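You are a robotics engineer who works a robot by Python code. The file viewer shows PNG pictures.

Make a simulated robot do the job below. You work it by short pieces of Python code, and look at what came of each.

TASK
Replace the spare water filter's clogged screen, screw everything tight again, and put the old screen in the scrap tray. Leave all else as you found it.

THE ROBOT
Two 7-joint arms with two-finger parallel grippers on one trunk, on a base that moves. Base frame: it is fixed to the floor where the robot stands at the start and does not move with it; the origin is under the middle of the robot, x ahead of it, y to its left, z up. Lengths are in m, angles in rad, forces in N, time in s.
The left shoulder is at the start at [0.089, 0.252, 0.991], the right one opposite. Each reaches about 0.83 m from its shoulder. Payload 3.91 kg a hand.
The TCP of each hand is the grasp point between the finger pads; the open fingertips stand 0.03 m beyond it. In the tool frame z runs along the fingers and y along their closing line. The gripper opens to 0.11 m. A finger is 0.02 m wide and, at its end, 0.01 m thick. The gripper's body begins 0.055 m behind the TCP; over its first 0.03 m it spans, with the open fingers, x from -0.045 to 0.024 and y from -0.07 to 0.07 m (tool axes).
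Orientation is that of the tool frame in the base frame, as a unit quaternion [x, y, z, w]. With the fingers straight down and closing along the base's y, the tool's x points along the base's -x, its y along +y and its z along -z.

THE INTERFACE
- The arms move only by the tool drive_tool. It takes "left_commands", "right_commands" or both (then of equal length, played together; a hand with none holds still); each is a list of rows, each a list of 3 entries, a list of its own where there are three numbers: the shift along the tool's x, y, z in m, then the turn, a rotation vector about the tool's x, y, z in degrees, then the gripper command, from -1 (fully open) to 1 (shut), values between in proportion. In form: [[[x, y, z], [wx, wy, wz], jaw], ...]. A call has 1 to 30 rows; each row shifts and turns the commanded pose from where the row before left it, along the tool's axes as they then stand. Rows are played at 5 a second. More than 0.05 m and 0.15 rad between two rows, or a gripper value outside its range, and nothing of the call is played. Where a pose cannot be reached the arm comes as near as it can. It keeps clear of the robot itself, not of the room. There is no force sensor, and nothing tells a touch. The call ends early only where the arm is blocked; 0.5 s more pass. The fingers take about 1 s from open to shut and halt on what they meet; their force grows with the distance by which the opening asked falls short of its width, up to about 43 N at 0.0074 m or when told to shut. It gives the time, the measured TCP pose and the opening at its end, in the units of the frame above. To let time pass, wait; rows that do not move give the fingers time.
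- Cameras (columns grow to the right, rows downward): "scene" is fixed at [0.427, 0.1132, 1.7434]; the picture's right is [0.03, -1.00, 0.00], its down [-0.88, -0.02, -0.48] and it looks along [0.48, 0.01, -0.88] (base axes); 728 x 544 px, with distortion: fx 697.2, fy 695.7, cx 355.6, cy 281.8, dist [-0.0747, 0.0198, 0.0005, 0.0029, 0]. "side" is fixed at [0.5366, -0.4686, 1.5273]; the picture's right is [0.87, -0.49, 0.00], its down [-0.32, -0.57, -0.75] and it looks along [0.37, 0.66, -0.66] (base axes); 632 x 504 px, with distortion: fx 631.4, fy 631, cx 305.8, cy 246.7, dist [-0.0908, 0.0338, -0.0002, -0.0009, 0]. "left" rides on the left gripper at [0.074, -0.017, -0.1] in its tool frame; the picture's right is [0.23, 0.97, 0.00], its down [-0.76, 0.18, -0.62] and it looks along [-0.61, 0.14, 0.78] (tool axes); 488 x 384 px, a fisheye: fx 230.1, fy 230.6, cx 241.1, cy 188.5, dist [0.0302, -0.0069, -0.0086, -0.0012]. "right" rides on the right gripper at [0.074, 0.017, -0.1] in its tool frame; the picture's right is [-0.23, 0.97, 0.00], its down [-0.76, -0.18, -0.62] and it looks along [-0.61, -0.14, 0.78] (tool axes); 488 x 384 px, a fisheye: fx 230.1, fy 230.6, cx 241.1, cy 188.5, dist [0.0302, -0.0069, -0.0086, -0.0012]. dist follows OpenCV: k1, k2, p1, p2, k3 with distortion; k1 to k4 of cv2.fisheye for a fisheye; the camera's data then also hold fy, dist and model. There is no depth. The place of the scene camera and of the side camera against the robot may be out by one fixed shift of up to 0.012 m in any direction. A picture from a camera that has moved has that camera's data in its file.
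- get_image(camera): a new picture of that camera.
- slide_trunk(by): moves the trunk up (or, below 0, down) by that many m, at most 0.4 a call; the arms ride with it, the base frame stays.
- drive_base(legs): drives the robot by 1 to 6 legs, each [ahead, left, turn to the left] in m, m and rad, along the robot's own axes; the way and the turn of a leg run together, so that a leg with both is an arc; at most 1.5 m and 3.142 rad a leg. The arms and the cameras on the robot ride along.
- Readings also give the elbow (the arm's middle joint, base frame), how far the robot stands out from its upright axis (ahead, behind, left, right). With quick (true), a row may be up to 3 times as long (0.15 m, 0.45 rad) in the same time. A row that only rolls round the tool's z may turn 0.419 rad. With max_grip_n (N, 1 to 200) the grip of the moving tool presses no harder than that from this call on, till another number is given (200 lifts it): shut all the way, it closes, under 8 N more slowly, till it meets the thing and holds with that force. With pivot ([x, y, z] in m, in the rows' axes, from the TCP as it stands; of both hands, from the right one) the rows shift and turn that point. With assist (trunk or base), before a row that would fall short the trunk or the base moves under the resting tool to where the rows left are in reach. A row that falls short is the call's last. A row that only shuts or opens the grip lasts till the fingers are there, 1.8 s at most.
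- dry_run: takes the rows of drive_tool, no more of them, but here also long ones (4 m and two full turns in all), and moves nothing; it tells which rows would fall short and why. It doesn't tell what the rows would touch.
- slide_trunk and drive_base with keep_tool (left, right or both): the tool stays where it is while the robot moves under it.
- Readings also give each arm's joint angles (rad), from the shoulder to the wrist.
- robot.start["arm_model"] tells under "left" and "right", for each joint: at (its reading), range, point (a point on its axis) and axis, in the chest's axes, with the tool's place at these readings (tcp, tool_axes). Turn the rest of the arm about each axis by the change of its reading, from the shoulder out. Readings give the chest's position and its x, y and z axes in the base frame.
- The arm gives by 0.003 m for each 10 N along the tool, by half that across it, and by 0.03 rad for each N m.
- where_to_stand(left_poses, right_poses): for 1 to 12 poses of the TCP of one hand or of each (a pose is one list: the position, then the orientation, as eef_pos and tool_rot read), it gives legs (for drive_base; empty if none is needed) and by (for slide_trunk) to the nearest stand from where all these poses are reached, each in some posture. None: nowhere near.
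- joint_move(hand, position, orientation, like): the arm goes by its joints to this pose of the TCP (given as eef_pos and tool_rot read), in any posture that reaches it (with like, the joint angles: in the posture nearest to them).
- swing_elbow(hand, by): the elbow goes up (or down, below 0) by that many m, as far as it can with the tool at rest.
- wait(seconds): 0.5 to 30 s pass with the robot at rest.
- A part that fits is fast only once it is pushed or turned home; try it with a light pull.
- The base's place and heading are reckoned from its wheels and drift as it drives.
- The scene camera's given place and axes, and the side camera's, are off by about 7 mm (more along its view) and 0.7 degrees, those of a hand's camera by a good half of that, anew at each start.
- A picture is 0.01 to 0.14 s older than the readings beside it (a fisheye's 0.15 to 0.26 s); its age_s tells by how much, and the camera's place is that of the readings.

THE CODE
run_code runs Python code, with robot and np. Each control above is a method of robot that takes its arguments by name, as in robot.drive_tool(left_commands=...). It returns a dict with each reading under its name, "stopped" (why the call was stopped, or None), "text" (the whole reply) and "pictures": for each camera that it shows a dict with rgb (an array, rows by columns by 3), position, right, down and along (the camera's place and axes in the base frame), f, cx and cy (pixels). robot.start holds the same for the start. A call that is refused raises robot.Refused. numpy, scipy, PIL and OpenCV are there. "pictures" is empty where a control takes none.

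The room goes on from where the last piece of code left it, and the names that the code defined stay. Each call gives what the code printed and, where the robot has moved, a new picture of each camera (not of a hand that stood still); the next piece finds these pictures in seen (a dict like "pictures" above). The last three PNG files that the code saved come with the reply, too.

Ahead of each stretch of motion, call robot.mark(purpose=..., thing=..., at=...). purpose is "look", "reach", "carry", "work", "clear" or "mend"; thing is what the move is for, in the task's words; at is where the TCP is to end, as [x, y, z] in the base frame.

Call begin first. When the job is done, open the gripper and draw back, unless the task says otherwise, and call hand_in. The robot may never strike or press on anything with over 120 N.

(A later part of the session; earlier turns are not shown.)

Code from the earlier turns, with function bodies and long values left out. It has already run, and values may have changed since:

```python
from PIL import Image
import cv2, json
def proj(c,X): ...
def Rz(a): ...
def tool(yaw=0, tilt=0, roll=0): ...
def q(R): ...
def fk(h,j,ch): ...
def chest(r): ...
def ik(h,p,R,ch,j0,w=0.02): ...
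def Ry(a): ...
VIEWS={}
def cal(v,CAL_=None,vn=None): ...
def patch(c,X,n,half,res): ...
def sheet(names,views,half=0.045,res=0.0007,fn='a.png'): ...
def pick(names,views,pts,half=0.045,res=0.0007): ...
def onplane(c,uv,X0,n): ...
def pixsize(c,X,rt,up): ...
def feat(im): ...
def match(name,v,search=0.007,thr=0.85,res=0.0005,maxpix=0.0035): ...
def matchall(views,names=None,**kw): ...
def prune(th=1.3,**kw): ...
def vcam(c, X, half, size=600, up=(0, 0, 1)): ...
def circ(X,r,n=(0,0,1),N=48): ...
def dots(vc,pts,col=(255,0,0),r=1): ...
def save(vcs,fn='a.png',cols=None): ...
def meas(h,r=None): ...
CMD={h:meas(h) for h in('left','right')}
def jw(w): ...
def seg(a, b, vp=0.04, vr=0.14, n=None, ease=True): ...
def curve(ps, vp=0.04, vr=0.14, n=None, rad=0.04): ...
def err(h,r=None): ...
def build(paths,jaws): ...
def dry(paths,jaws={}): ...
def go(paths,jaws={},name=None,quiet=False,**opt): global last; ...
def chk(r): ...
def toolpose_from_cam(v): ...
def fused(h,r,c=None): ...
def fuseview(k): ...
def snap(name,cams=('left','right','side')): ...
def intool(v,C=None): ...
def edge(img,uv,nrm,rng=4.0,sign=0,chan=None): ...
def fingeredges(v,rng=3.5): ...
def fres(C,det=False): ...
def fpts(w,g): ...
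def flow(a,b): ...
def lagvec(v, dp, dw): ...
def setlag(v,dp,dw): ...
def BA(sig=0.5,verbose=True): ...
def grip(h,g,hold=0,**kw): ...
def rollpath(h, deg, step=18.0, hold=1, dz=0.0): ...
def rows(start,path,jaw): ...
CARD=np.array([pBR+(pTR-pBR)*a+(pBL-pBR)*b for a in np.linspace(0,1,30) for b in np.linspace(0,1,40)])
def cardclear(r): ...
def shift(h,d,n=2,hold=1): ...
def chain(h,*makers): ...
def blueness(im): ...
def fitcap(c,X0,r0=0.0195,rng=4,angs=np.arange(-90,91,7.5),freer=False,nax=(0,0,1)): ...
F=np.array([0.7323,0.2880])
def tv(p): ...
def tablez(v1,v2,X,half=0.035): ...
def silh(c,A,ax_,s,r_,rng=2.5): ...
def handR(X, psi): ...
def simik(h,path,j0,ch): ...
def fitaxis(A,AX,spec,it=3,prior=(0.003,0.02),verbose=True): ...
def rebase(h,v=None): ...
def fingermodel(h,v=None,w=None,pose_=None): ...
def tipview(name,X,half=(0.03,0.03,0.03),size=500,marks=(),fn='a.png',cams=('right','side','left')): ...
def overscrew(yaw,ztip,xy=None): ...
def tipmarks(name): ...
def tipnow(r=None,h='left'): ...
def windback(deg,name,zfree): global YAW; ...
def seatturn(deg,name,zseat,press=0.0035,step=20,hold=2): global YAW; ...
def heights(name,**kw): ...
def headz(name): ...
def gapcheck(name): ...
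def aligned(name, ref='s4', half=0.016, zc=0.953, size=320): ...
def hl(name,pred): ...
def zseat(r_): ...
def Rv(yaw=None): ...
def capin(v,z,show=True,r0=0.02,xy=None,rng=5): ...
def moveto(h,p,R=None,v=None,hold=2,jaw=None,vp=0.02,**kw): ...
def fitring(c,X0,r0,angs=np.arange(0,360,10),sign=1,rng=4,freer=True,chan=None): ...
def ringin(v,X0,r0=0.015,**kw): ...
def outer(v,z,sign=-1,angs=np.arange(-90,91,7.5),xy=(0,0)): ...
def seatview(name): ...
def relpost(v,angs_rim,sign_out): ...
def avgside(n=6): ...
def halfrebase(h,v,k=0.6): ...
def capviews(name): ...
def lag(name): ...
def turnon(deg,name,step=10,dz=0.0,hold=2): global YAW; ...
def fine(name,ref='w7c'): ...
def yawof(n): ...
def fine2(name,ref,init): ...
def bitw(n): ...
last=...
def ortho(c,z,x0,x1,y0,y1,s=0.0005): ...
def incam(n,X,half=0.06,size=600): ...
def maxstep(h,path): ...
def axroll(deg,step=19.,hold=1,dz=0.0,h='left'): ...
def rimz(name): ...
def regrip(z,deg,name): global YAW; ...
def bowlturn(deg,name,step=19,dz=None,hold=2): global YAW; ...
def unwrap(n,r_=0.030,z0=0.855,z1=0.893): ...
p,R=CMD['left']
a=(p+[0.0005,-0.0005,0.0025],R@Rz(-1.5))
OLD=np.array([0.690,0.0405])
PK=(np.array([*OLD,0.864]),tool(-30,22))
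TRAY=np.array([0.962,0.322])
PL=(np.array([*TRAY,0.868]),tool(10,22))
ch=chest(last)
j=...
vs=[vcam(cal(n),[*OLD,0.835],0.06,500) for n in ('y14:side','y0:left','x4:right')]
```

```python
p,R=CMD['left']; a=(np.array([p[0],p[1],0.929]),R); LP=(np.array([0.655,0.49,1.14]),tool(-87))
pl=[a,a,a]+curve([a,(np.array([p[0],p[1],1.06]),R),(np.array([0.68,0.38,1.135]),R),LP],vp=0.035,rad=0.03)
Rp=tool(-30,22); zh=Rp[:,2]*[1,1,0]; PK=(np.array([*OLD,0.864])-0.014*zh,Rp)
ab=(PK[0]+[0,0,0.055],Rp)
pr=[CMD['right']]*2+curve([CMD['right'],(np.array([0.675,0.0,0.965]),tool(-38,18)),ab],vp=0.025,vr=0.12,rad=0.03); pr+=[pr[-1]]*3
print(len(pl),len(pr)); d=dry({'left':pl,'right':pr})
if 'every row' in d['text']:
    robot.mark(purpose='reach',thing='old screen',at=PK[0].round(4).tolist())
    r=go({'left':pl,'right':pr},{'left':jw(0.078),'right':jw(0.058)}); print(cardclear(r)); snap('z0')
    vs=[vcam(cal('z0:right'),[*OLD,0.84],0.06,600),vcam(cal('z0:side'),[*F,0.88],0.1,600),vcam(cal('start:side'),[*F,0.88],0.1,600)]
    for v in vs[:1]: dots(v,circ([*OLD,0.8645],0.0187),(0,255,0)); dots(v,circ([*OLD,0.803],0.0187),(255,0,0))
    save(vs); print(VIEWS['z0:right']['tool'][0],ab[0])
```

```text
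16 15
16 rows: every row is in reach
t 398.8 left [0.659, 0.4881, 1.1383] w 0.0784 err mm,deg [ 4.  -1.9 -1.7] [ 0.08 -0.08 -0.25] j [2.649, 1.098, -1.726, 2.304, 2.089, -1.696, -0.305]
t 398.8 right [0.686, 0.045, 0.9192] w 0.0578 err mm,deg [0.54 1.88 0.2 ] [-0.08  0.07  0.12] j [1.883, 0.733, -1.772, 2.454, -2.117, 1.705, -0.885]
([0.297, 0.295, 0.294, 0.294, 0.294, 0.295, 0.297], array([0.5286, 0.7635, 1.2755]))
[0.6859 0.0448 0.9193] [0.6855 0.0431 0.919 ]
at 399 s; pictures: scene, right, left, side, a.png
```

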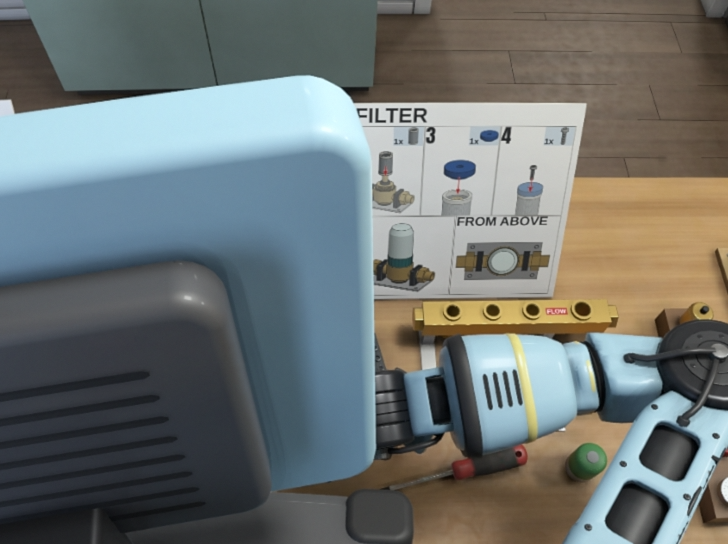

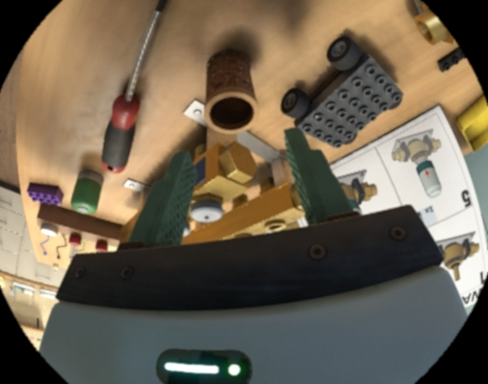

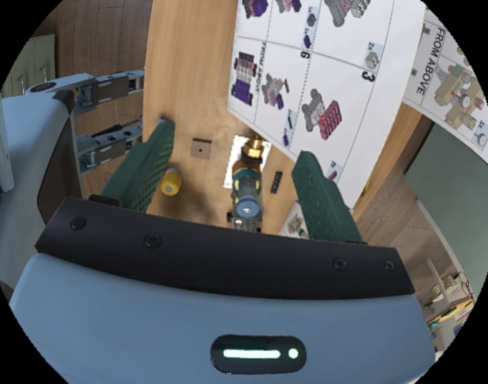

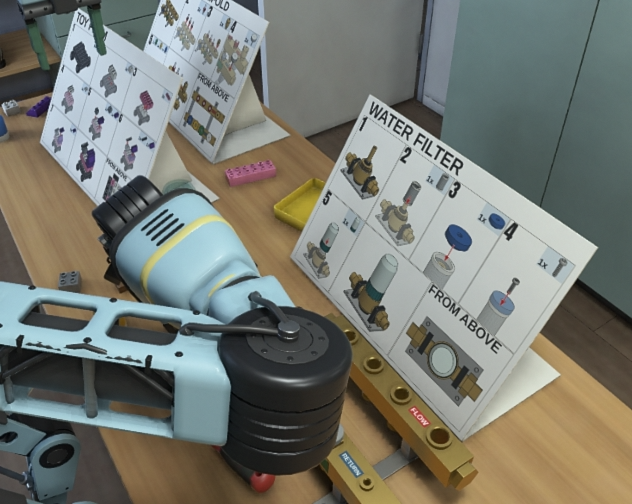

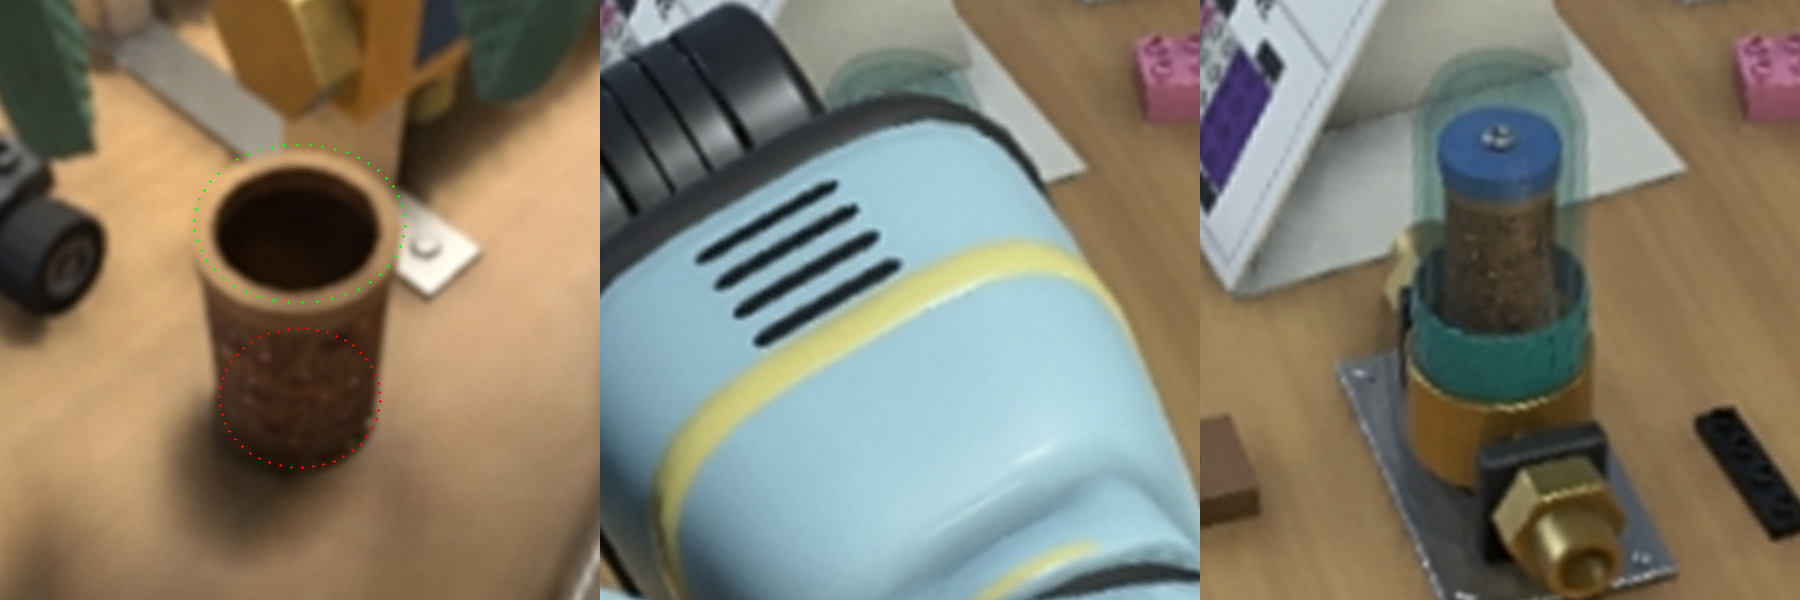

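```python
T=(PK[0]+[0,0.0005,0],PK[1]); path=seg(CMD['right'],T,vp=0.018); path+=[path[-1]]*3
r=go({'right':path}); snap('z1',('right',)); p,R=VIEWS['z1:right']['tool']; print(p)
v=vcam(cal('z1:right'),[*OLD,0.85],0.06,700); dots(v,circ([*OLD,0.8645],0.0187),(0,255,0)); dots(v,circ([*OLD,0.803],0.0187),(255,0,0)); dots(v,np.array([p+R@[0,y,0.014] for y in np.linspace(-0.029,0.029,15)]),(0,255,255))
save([v])
```

```text
t 400.2 right [0.6853, 0.045, 0.8642] w 0.0578 err mm,deg [-0.16  1.38  0.2 ] [-0.08  0.07  0.12] j [1.772, 0.716, -1.864, 2.386, -2.292, 1.646, -0.878]
[0.6854 0.045  0.8645]
at 400 s; pictures: scene, right, side, a.png
```

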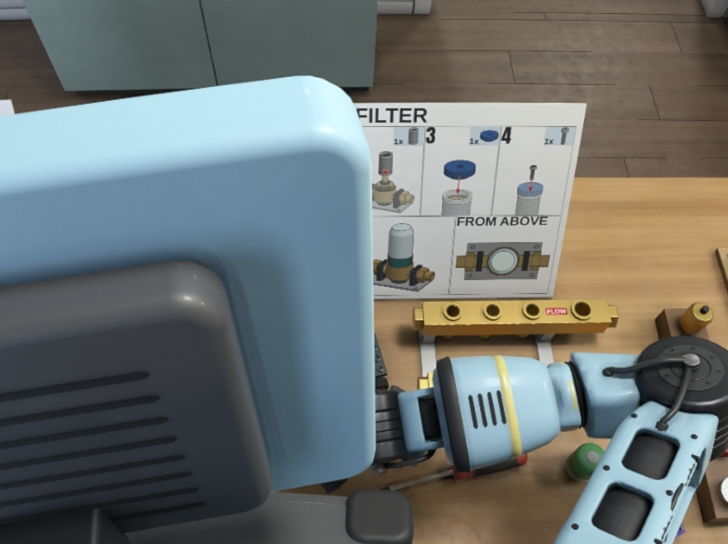

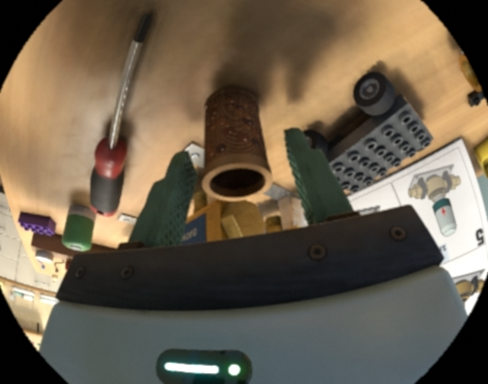

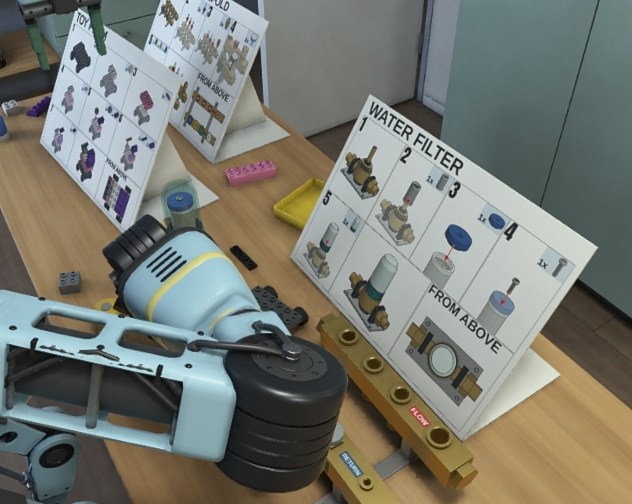

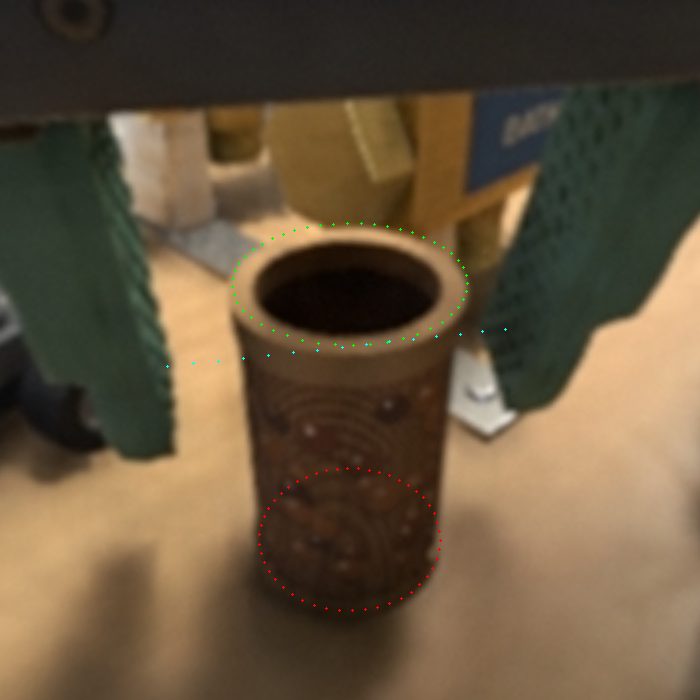

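```python
p,R=CMD['right']; T=(p-0.0012*R[:,1],R)
r=go({'right':[T]*7},{'right':1.0},max_grip_n=25); snap('z2',('right',)); pg,Rg2=VIEWS['z2:right']['tool']; print(pg)
v=vcam(cal('z2:right'),[*OLD,0.85],0.06,700); dots(v,circ([*OLD,0.8645],0.0187),(0,255,0)); dots(v,circ([*OLD,0.803],0.0187),(255,0,0)); save([v])
off=Rg2.T@(np.array([*OLD,0.803])-pg); print('foot in tool',off)
TRAY=np.array([0.963,0.320]); Rl=tool(3,22); PL=(np.array([*TRAY,0.806])-Rl@off,Rl); print(PL[0])
hov=(PL[0]+[0,0,0.045],Rl)
path=curve([CMD['right'],(T[0]+[0.003,0.003,0.085],R),(np.array([0.80,0.14,0.985]),tool(-15,22)),(np.array([0.875,0.265,0.99]),tool(-2,22)),(PL[0]+[-0.004,0,0.10],Rl),hov],vp=0.032,rad=0.03); path+=[path[-1]]*3
print(len(path),maxstep('right',path)); d=dry({'right':path+[PL]})
j=last['right_joint angles']; ch=chest(last)
cardE=np.linspace([0.887,0.225,0.80],[1.03,0.232,1.065],40); cardP=np.vstack([cardE-[0,dy,0] for dy in np.arange(0,0.3,0.01)]); bowlP=np.array([[*F,z] for z in np.arange(0.86,0.945,0.01)])
body=np.array([[x,y,z] for x in(-0.045,0,0.024) for y in(-0.07,-0.035,0,0.035,0.07) for z in(-0.055,-0.085)]+[[0.074,0.017,-0.1],[0.095,0.017,-0.09],[0,0.04,0.028],[0,-0.04,0.028],list(off)])
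for pp,RR in path[:-3]+[PL]:
    j,ep,er=ik('right',pp,RR,ch,j); _,_,pts,_=fk('right',j,ch); B=pp+body@RR.T; arm=np.linspace(pts[3],pts[5],8)
    dm=lambda A,C:round(float(np.linalg.norm(A[:,None]-C[None],axis=2).min()),3)
    print(pp.round(3),'hand-card',dm(B,cardP),'hand-bowl axis',dm(B,bowlP),'arm-bowl',dm(arm,bowlP),'arm-card',dm(arm,cardP),'arm-pram',dm(np.vstack([arm,B]),CARD),'elb',pts[3].round(2))
```

```text
t 401.7 right [0.6856, 0.0438, 0.8633] w 0.0374 err mm,deg [ 0.74  1.22 -0.7 ] [-0.08  0.07  0.12] j [1.772, 0.721, -1.864, 2.386, -2.295, 1.644, -0.881]
[0.6858 0.0439 0.8636]
foot in tool [ 0.0177 -0.0008  0.0582]
[0.9576 0.3205 0.8666]
22 (np.float64(0.03134972892203597), 0.05331926632810796)
23 rows: every row is in reach
[0.686 0.043 0.884] hand-card 0.182 hand-bowl axis 0.168 arm-bowl 0.265 arm-card 0.355 arm-pram 0.289 elb [ 0.64 -0.22  1.12]
[0.686 0.044 0.907] hand-card 0.19 hand-bowl axis 0.169 arm-bowl 0.275 arm-card 0.365 arm-pram 0.291 elb [ 0.65 -0.22  1.13]
[0.688 0.046 0.931] hand-card 0.199 hand-bowl axis 0.17 arm-bowl 0.286 arm-card 0.375 arm-pram 0.293 elb [ 0.65 -0.22  1.14]
[0.701 0.057 0.951] hand-card 0.199 hand-bowl axis 0.163 arm-bowl 0.288 arm-card 0.374 arm-pram 0.285 elb [ 0.65 -0.22  1.15]
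[0.721 0.074 0.96 ] hand-card 0.186 hand-bowl axis 0.148 arm-bowl 0.279 arm-card 0.362 arm-pram 0.268 elb [ 0.66 -0.2   1.16]
[0.743 0.092 0.967] hand-card 0.172 hand-bowl axis 0.134 arm-bowl 0.27 arm-card 0.348 arm-pram 0.25 elb [ 0.67 -0.19  1.17]
[0.765 0.111 0.974] hand-card 0.157 hand-bowl axis 0.124 arm-bowl 0.262 arm-card 0.332 arm-pram 0.232 elb [ 0.68 -0.17  1.17]
[0.788 0.131 0.981] hand-card 0.14 hand-bowl axis 0.119 arm-bowl 0.257 arm-card 0.317 arm-pram 0.214 elb [ 0.69 -0.16  1.17]
[0.808 0.154 0.985] hand-card 0.125 hand-bowl axis 0.115 arm-bowl 0.251 arm-card 0.302 arm-pram 0.192 elb [ 0.7  -0.13  1.18]
[0.824 0.181 0.987] hand-card 0.11 hand-bowl axis 0.113 arm-bowl 0.243 arm-card 0.289 arm-pram 0.168 elb [ 0.7  -0.11  1.18]
[0.84  0.207 0.988] hand-card 0.097 hand-bowl axis 0.107 arm-bowl 0.238 arm-card 0.276 arm-pram 0.143 elb [ 0.71 -0.09  1.18]
[0.856 0.234 0.989] hand-card 0.083 hand-bowl axis 0.1 arm-bowl 0.236 arm-card 0.263 arm-pram 0.12 elb [ 0.71 -0.06  1.18]
[0.873 0.259 0.988] hand-card 0.074 hand-bowl axis 0.099 arm-bowl 0.237 arm-card 0.25 arm-pram 0.099 elb [ 0.72 -0.03  1.18]
[0.894 0.278 0.984] hand-card 0.061 hand-bowl axis 0.101 arm-bowl 0.238 arm-card 0.232 arm-pram 0.088 elb [ 0.72 -0.01  1.17]
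[0.916 0.294 0.978] hand-card 0.045 hand-bowl axis 0.108 arm-bowl 0.238 arm-card 0.214 arm-pram 0.087 elb [0.71 0.01 1.17]
[0.937 0.309 0.97 ] hand-card 0.043 hand-bowl axis 0.119 arm-bowl 0.236 arm-card 0.198 arm-pram 0.094 elb [0.71 0.04 1.16]
[0.952 0.319 0.954] hand-card 0.033 hand-bowl axis 0.122 arm-bowl 0.224 arm-card 0.182 arm-pram 0.106 elb [0.71 0.06 1.15]
[0.956 0.321 0.932] hand-card 0.025 hand-bowl axis 0.117 arm-bowl 0.208 arm-card 0.171 arm-pram 0.113 elb [0.7  0.07 1.14]
[0.958 0.321 0.912] hand-card 0.022 hand-bowl axis 0.113 arm-bowl 0.193 arm-card 0.162 arm-pram 0.119 elb [0.7  0.07 1.13]
[0.958 0.321 0.867] hand-card 0.022 hand-bowl axis 0.112 arm-bowl 0.16 arm-card 0.145 arm-pram 0.132 elb [0.69 0.08 1.1 ]
at 402 s; pictures: scene, right, side, a.png
```

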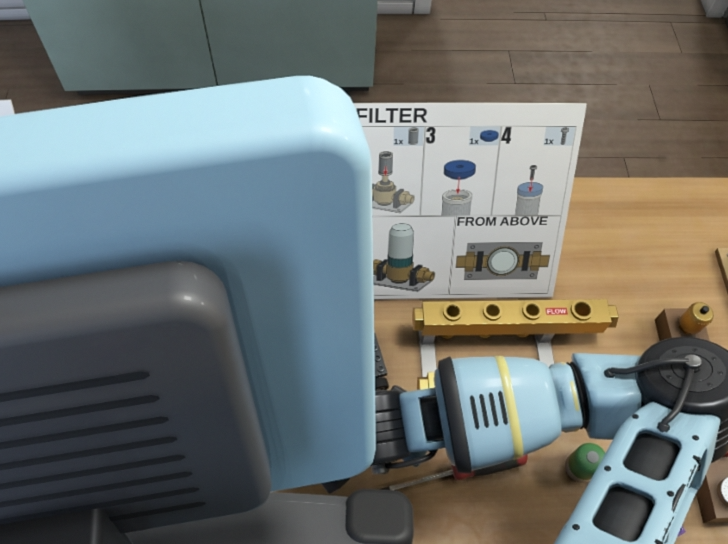

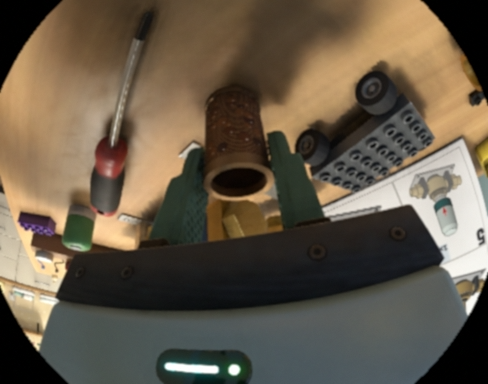

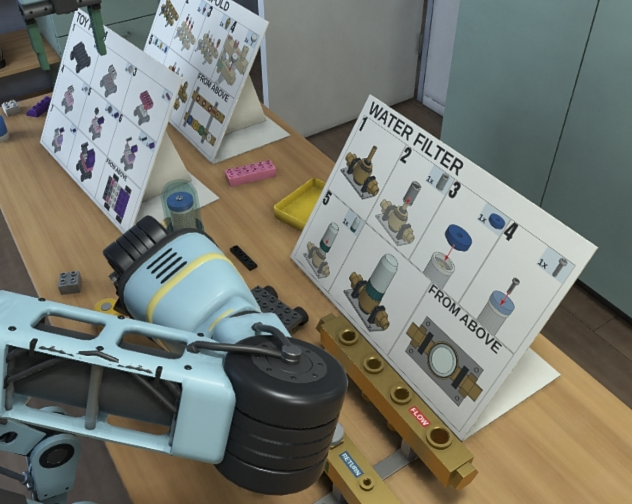

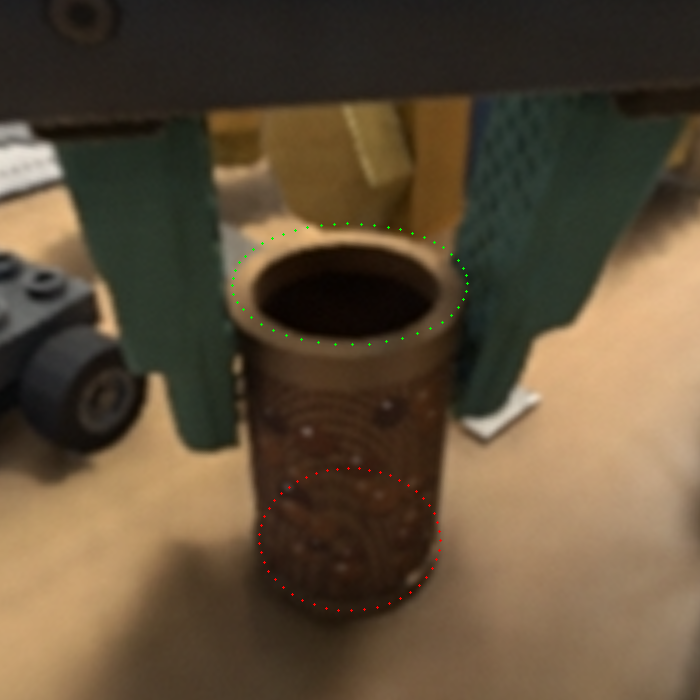

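```python
robot.mark(purpose='carry',thing='old screen',at=PL[0].round(4).tolist())
hov=(PL[0]+[0,0.001,0.07],Rl)
path=curve([CMD['right'],(T[0]+[0.003,0.003,0.085],CMD['right'][1]),(np.array([0.80,0.14,0.985]),tool(-15,22)),(np.array([0.875,0.27,0.99]),tool(-2,22)),(PL[0]+[-0.006,0.001,0.105],Rl),hov],vp=0.032,rad=0.025); path+=[path[-1]]*3
r=go({'right':path}); snap('z3'); p,R=VIEWS['z3:right']['tool']; print(p,r['right_elbow'])
RIM=np.array([[1.017,0.378,0.828],[1.047,0.299,0.828],[0.939,0.257,0.828],[0.907,0.337,0.828]])
vs=[vcam(cal('z3:right'),[*TRAY,0.85],0.1,700),vcam(cal('z3:side'),[*TRAY,0.92],0.14,700),vcam(cal('z3:left'),[*TRAY,0.92],0.14,700)]
for v in vs: dots(v,circ([*TRAY,0.806],0.0187),(255,0,0)); dots(v,circ(p+R@off,0.0187),(0,255,0)); dots(v,np.vstack([np.linspace(RIM[i],RIM[(i+1)%4],12) for i in range(4)]),(0,0,255)); dots(v,cardE,(255,0,255))
save(vs)
```

```text
t 406.2 right [0.9592, 0.3222, 0.9374] w 0.0374 err mm,deg [1.61 0.69 0.84] [-0.08  0.1  -0.21] j [1.897, -0.213, -1.634, 0.799, -1.925, 1.272, -2.117]
[0.9591 0.3224 0.9374] [0.6991, 0.0765, 1.1385]
at 406 s; pictures: scene, right, side
```

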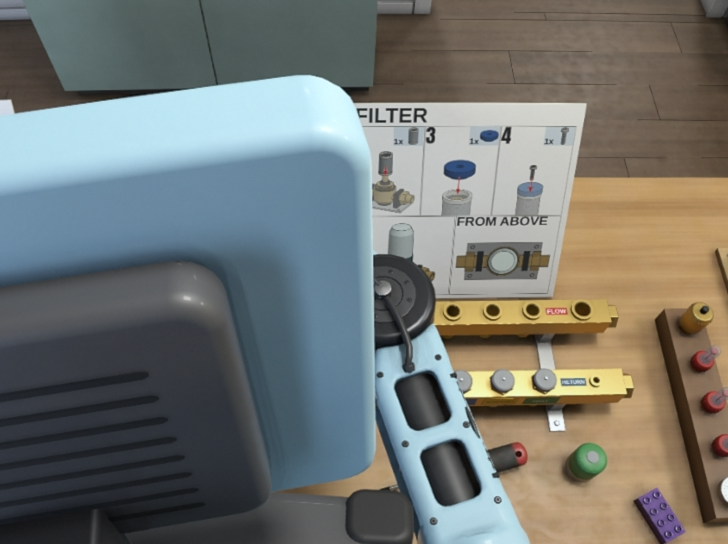

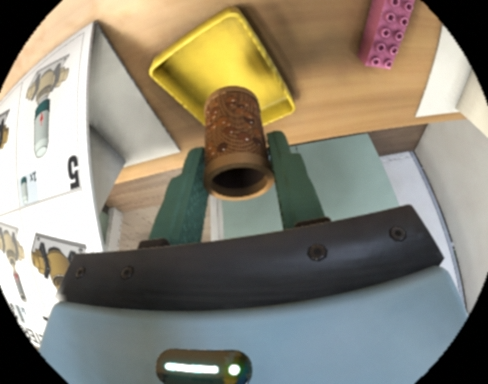

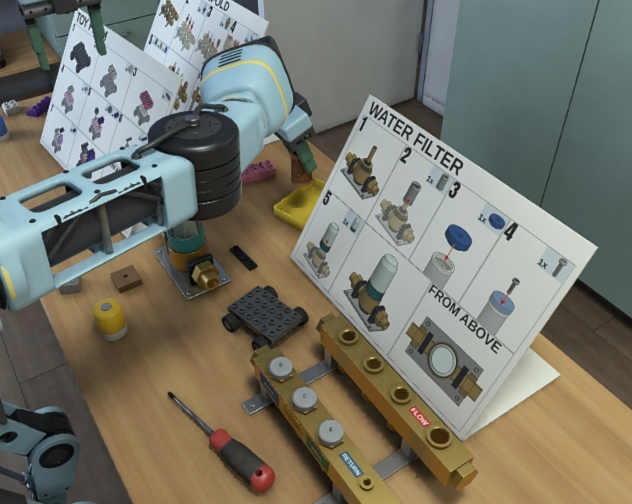

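View a.png

```text
The path a.png is not an absolute path, it should start with `/`. Maybe you meant /a.png?
```

```python
vs=[vcam(cal('z3:right'),[*TRAY,0.85],0.1,700),vcam(cal('z3:side'),[*TRAY,0.92],0.14,700)]
for v in vs: dots(v,circ([*TRAY,0.806],0.0187),(255,0,0)); dots(v,circ(p+R@off,0.0187),(0,255,0)); dots(v,np.vstack([np.linspace(RIM[i],RIM[(i+1)%4],12) for i in range(4)]),(0,0,255)); dots(v,cardE,(255,0,255))
save(vs,'b.png')
```

```text
at 406 s; pictures: b.png
```

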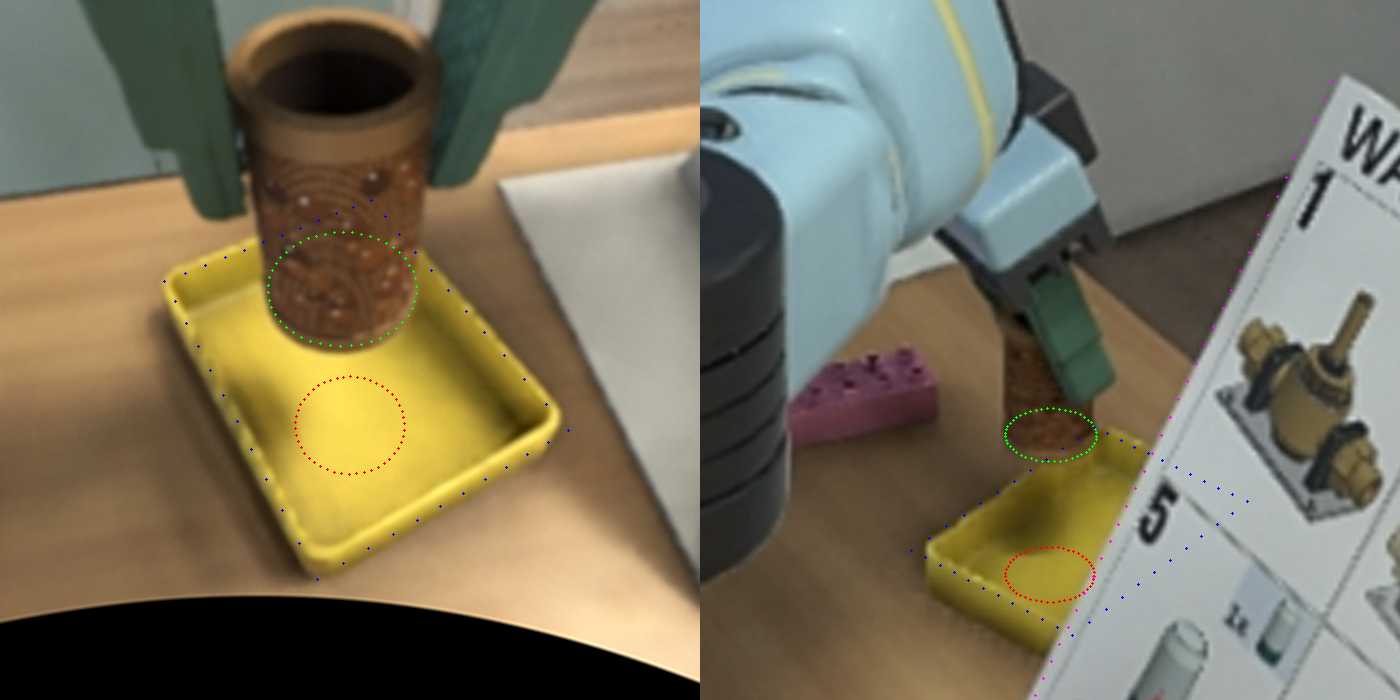

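```python
T=(np.array([0.9575,0.3205,0.8648]),Rl); path=seg(CMD['right'],(T[0]+[0,0,0.008],Rl),vp=0.018)+seg((T[0]+[0,0,0.008],Rl),T,n=2); path+=[path[-1]]*3
r=go({'right':path}); snap('z4',('right','side')); p,R=VIEWS['z4:right']['tool']; print(p,(p+R@off))
vs=[vcam(cal('z4:right'),[*TRAY,0.83],0.07,700),vcam(cal('z4:side'),[*TRAY,0.88],0.12,700)]
for v in vs: dots(v,circ(p+R@off,0.0187),(0,255,0))
save(vs,'a.png')
```

```text
t 408.3 right [0.9581, 0.3218, 0.868] w 0.0374 err mm,deg [0.6 1.3 3.2] [ 0.02 -0.03 -0.08] j [1.782, -0.253, -1.691, 0.695, -1.97, 1.159, -2.131]
[0.9581 0.3215 0.8681] [0.9635 0.321  0.8075]
at 408 s; pictures: scene, right, side, a.png
```

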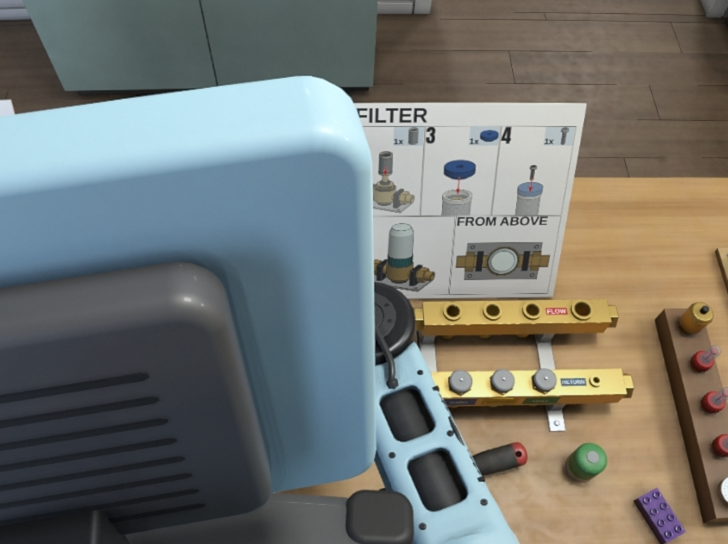

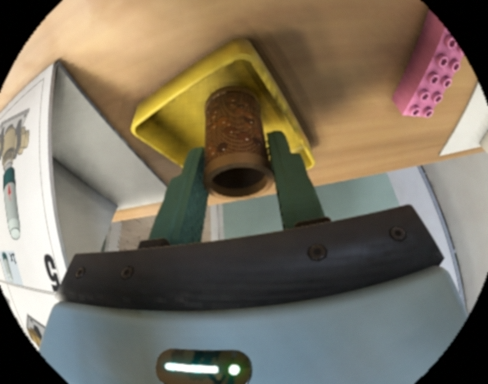

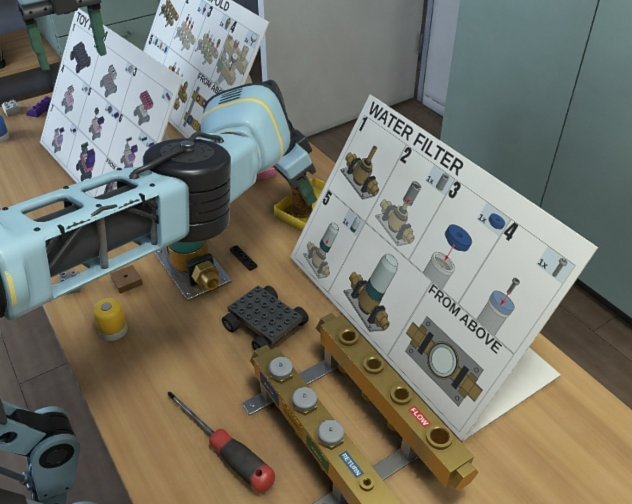

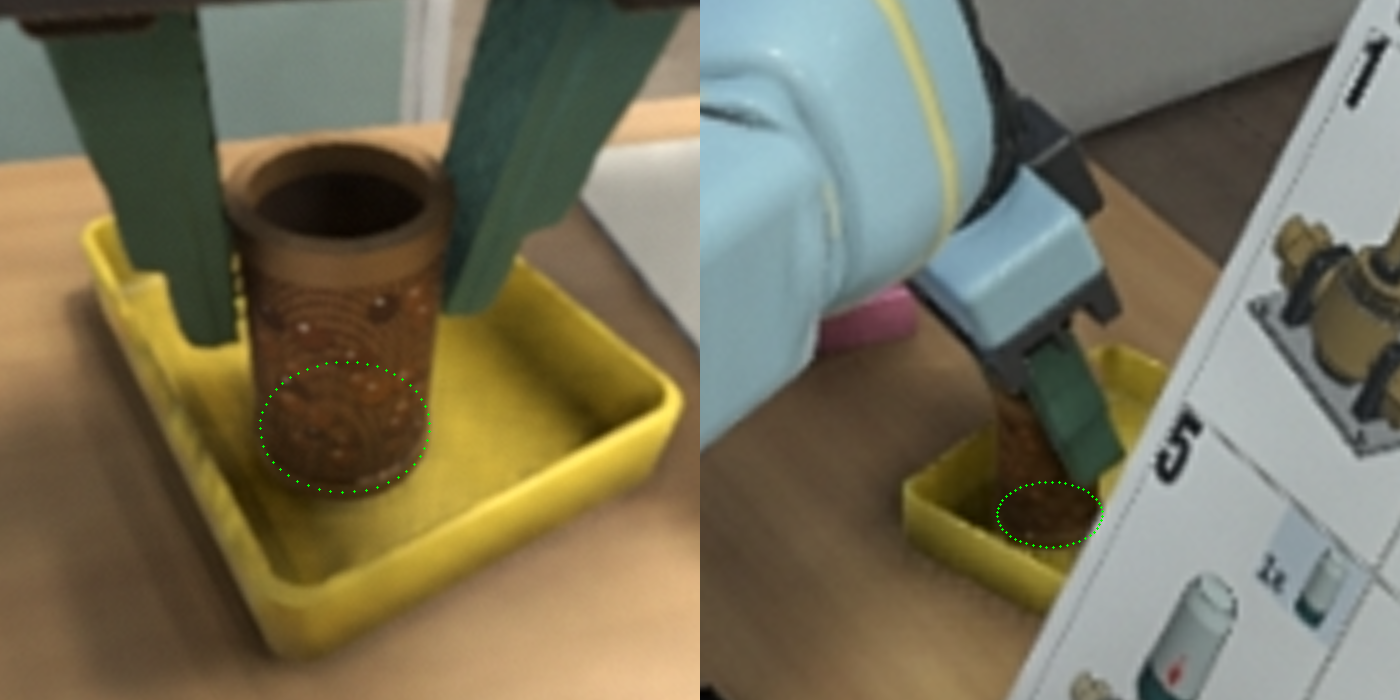

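```python
END=(np.array([0.72,-0.06,1.06]),tool(-25,15))
robot.mark(purpose='clear',thing='old screen',at=END[0].tolist())
p,R=CMD['right']; a=(p+[0,0.0005,0.0025],R)
back=curve([a,(a[0]+[-0.003,0,0.10],R),(np.array([0.875,0.27,1.0]),tool(-2,22)),(np.array([0.80,0.13,1.03]),tool(-15,20)),END],vp=0.032,rad=0.025)
path=[a]*5+back; path+=[path[-1]]*2
jaws=[1.0,jw(0.044),jw(0.054)]+[jw(0.054)]*11; jaws+=[-1.0]*(len(path)-len(jaws))
print(len(path),maxstep('right',path),path[14][0]); d=dry({'right':path})
if 'every row' in d['text']:
    r=go({'right':path},{'right':jaws},max_grip_n=200); snap('f0',('left','right','side','scene'))
    Image.fromarray(np.hstack([VIEWS[n+':side']['c']['rgb'] for n in ('start','f0')])).resize((1896,756)).save('b.png')
```

```text
28 (np.float64(0.030826213913625552), 0.043779510182047884) [0.8411 0.2068 1.0135]
28 rows: every row is in reach
t 414.5 right [0.7209, -0.0602, 1.0604] w 0.11 err mm,deg [ 0.9 -0.2  0.4] [ 0.04 -0.31  0.32] j [2.108, 1.143, -1.436, 2.351, -1.621, 1.726, -1.525]
at 414 s; pictures: scene, right, side, b.png
```

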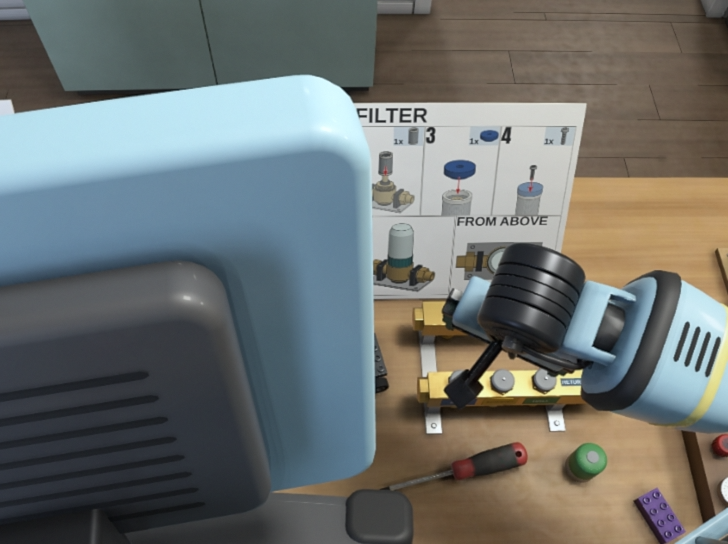

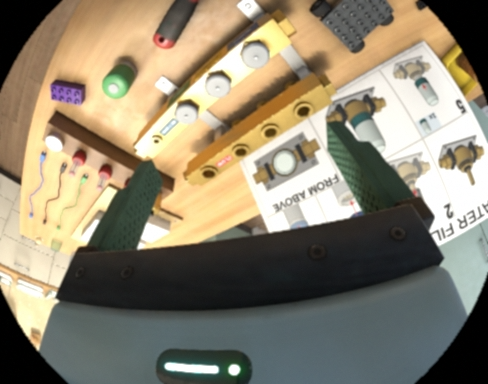

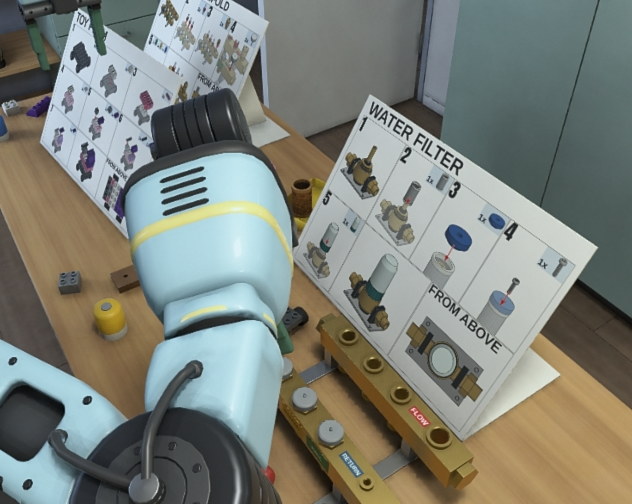

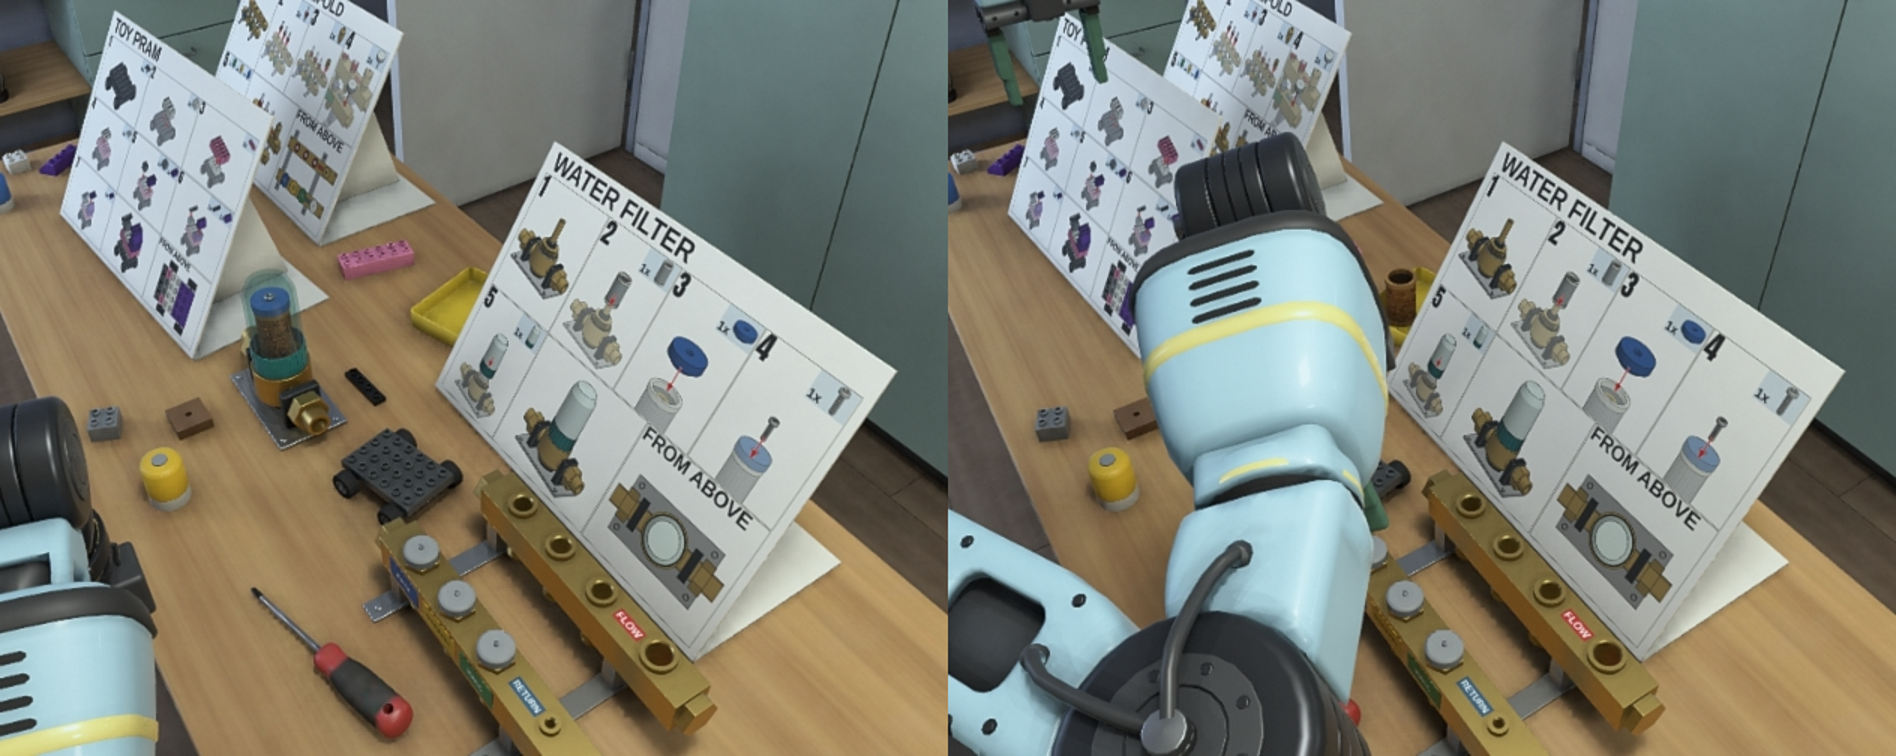

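```python
vs=[vcam(cal('f0:left'),[*F,0.89],0.1,600),vcam(cal('f0:side'),[*TRAY,0.84],0.08,600),vcam(cal('z3:side'),[*F,0.87],0.1,600)]
save(vs,'a.png')
Image.fromarray(np.hstack([VIEWS[n+':side']['c']['rgb'] for n in ('start','z3')])).resize((1896,756)).save('b.png')
Image.fromarray(np.hstack([VIEWS[n+':scene']['c']['rgb'] for n in ('start','f0')])).save('c.png')
print(rimz('start'),rimz('z3'),last['left_width'],last['right_width'])
```

```text
[0.8905, 0.8613] [0.8904, 0.8609] 0.0784 0.11
at 414 s; pictures: a.png, b.png, c.png
```

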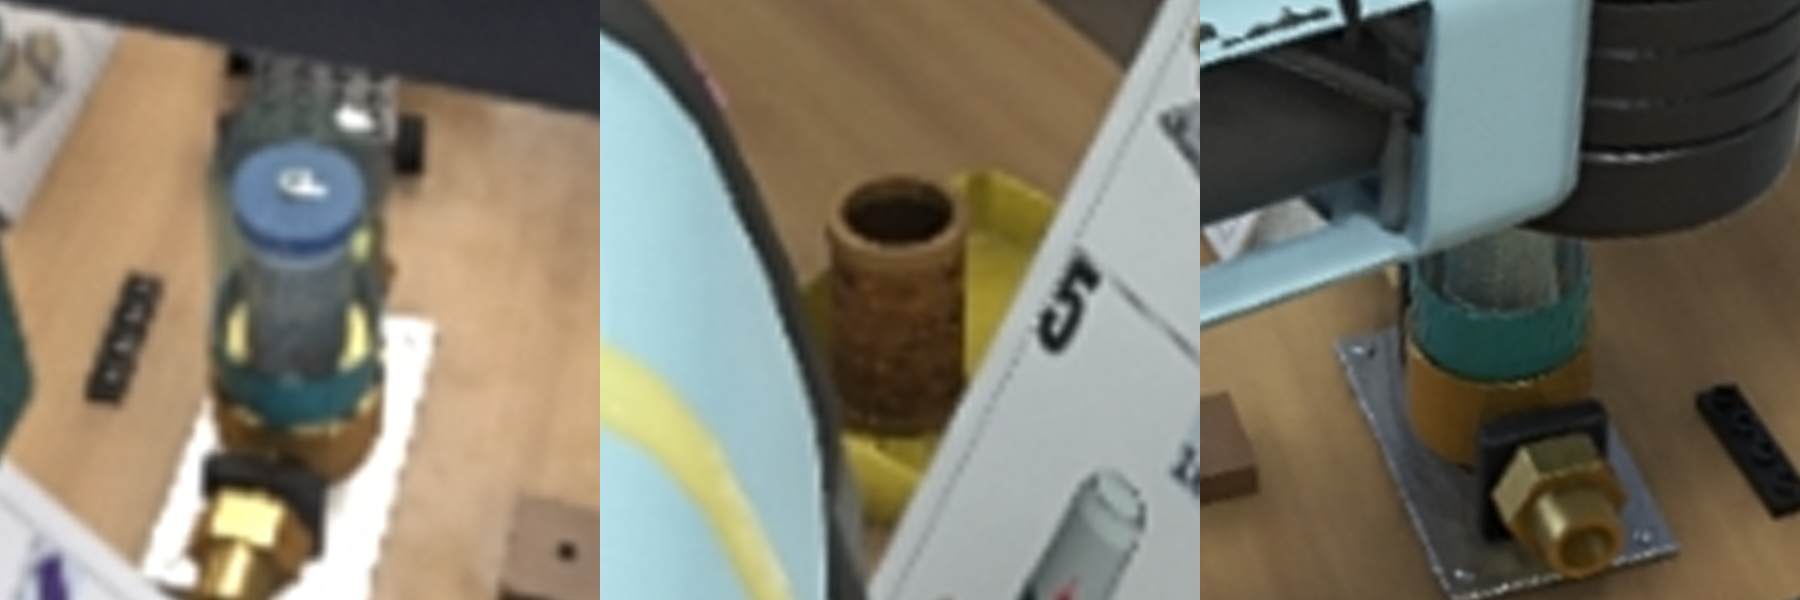

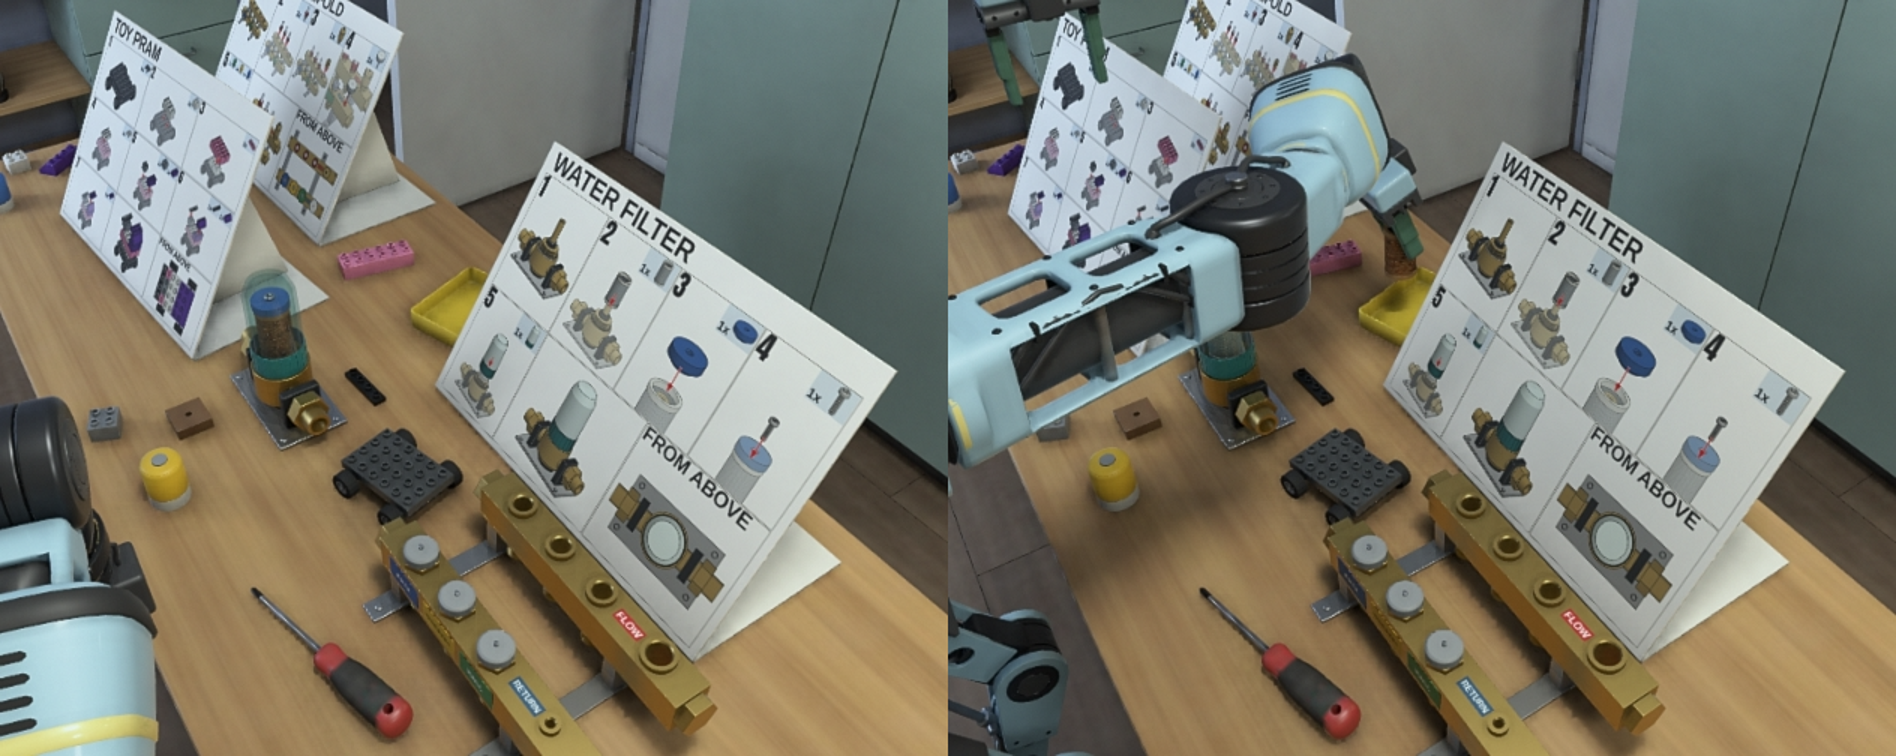

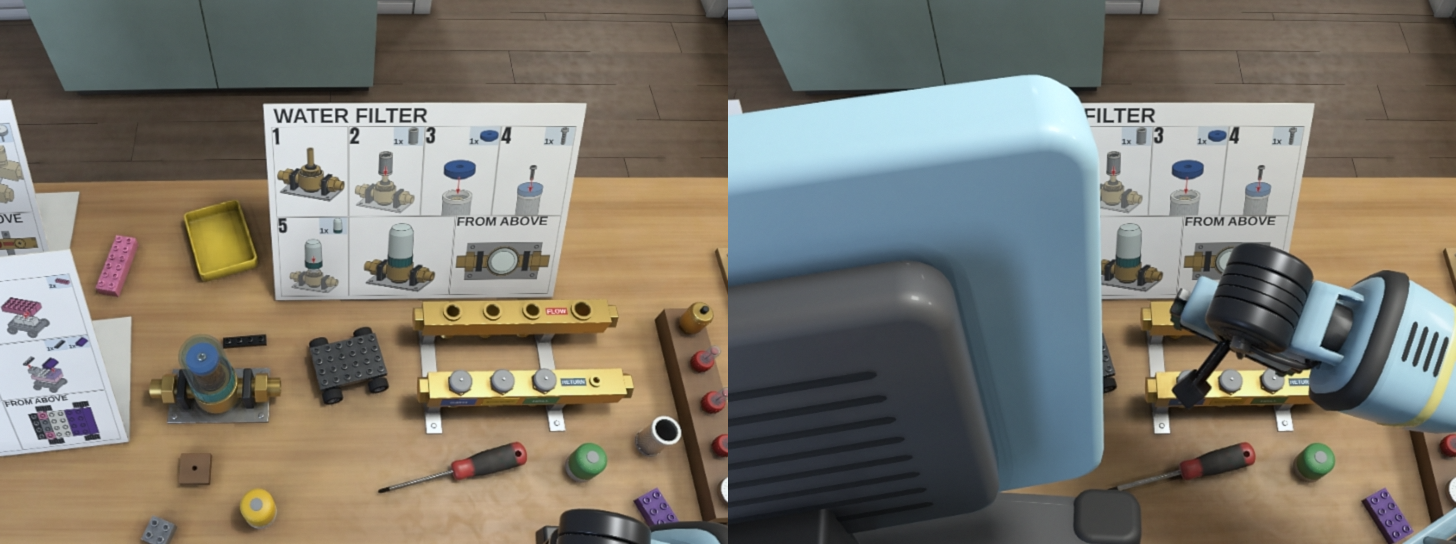

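Request:
hand_in()

```text
Handed in.
```

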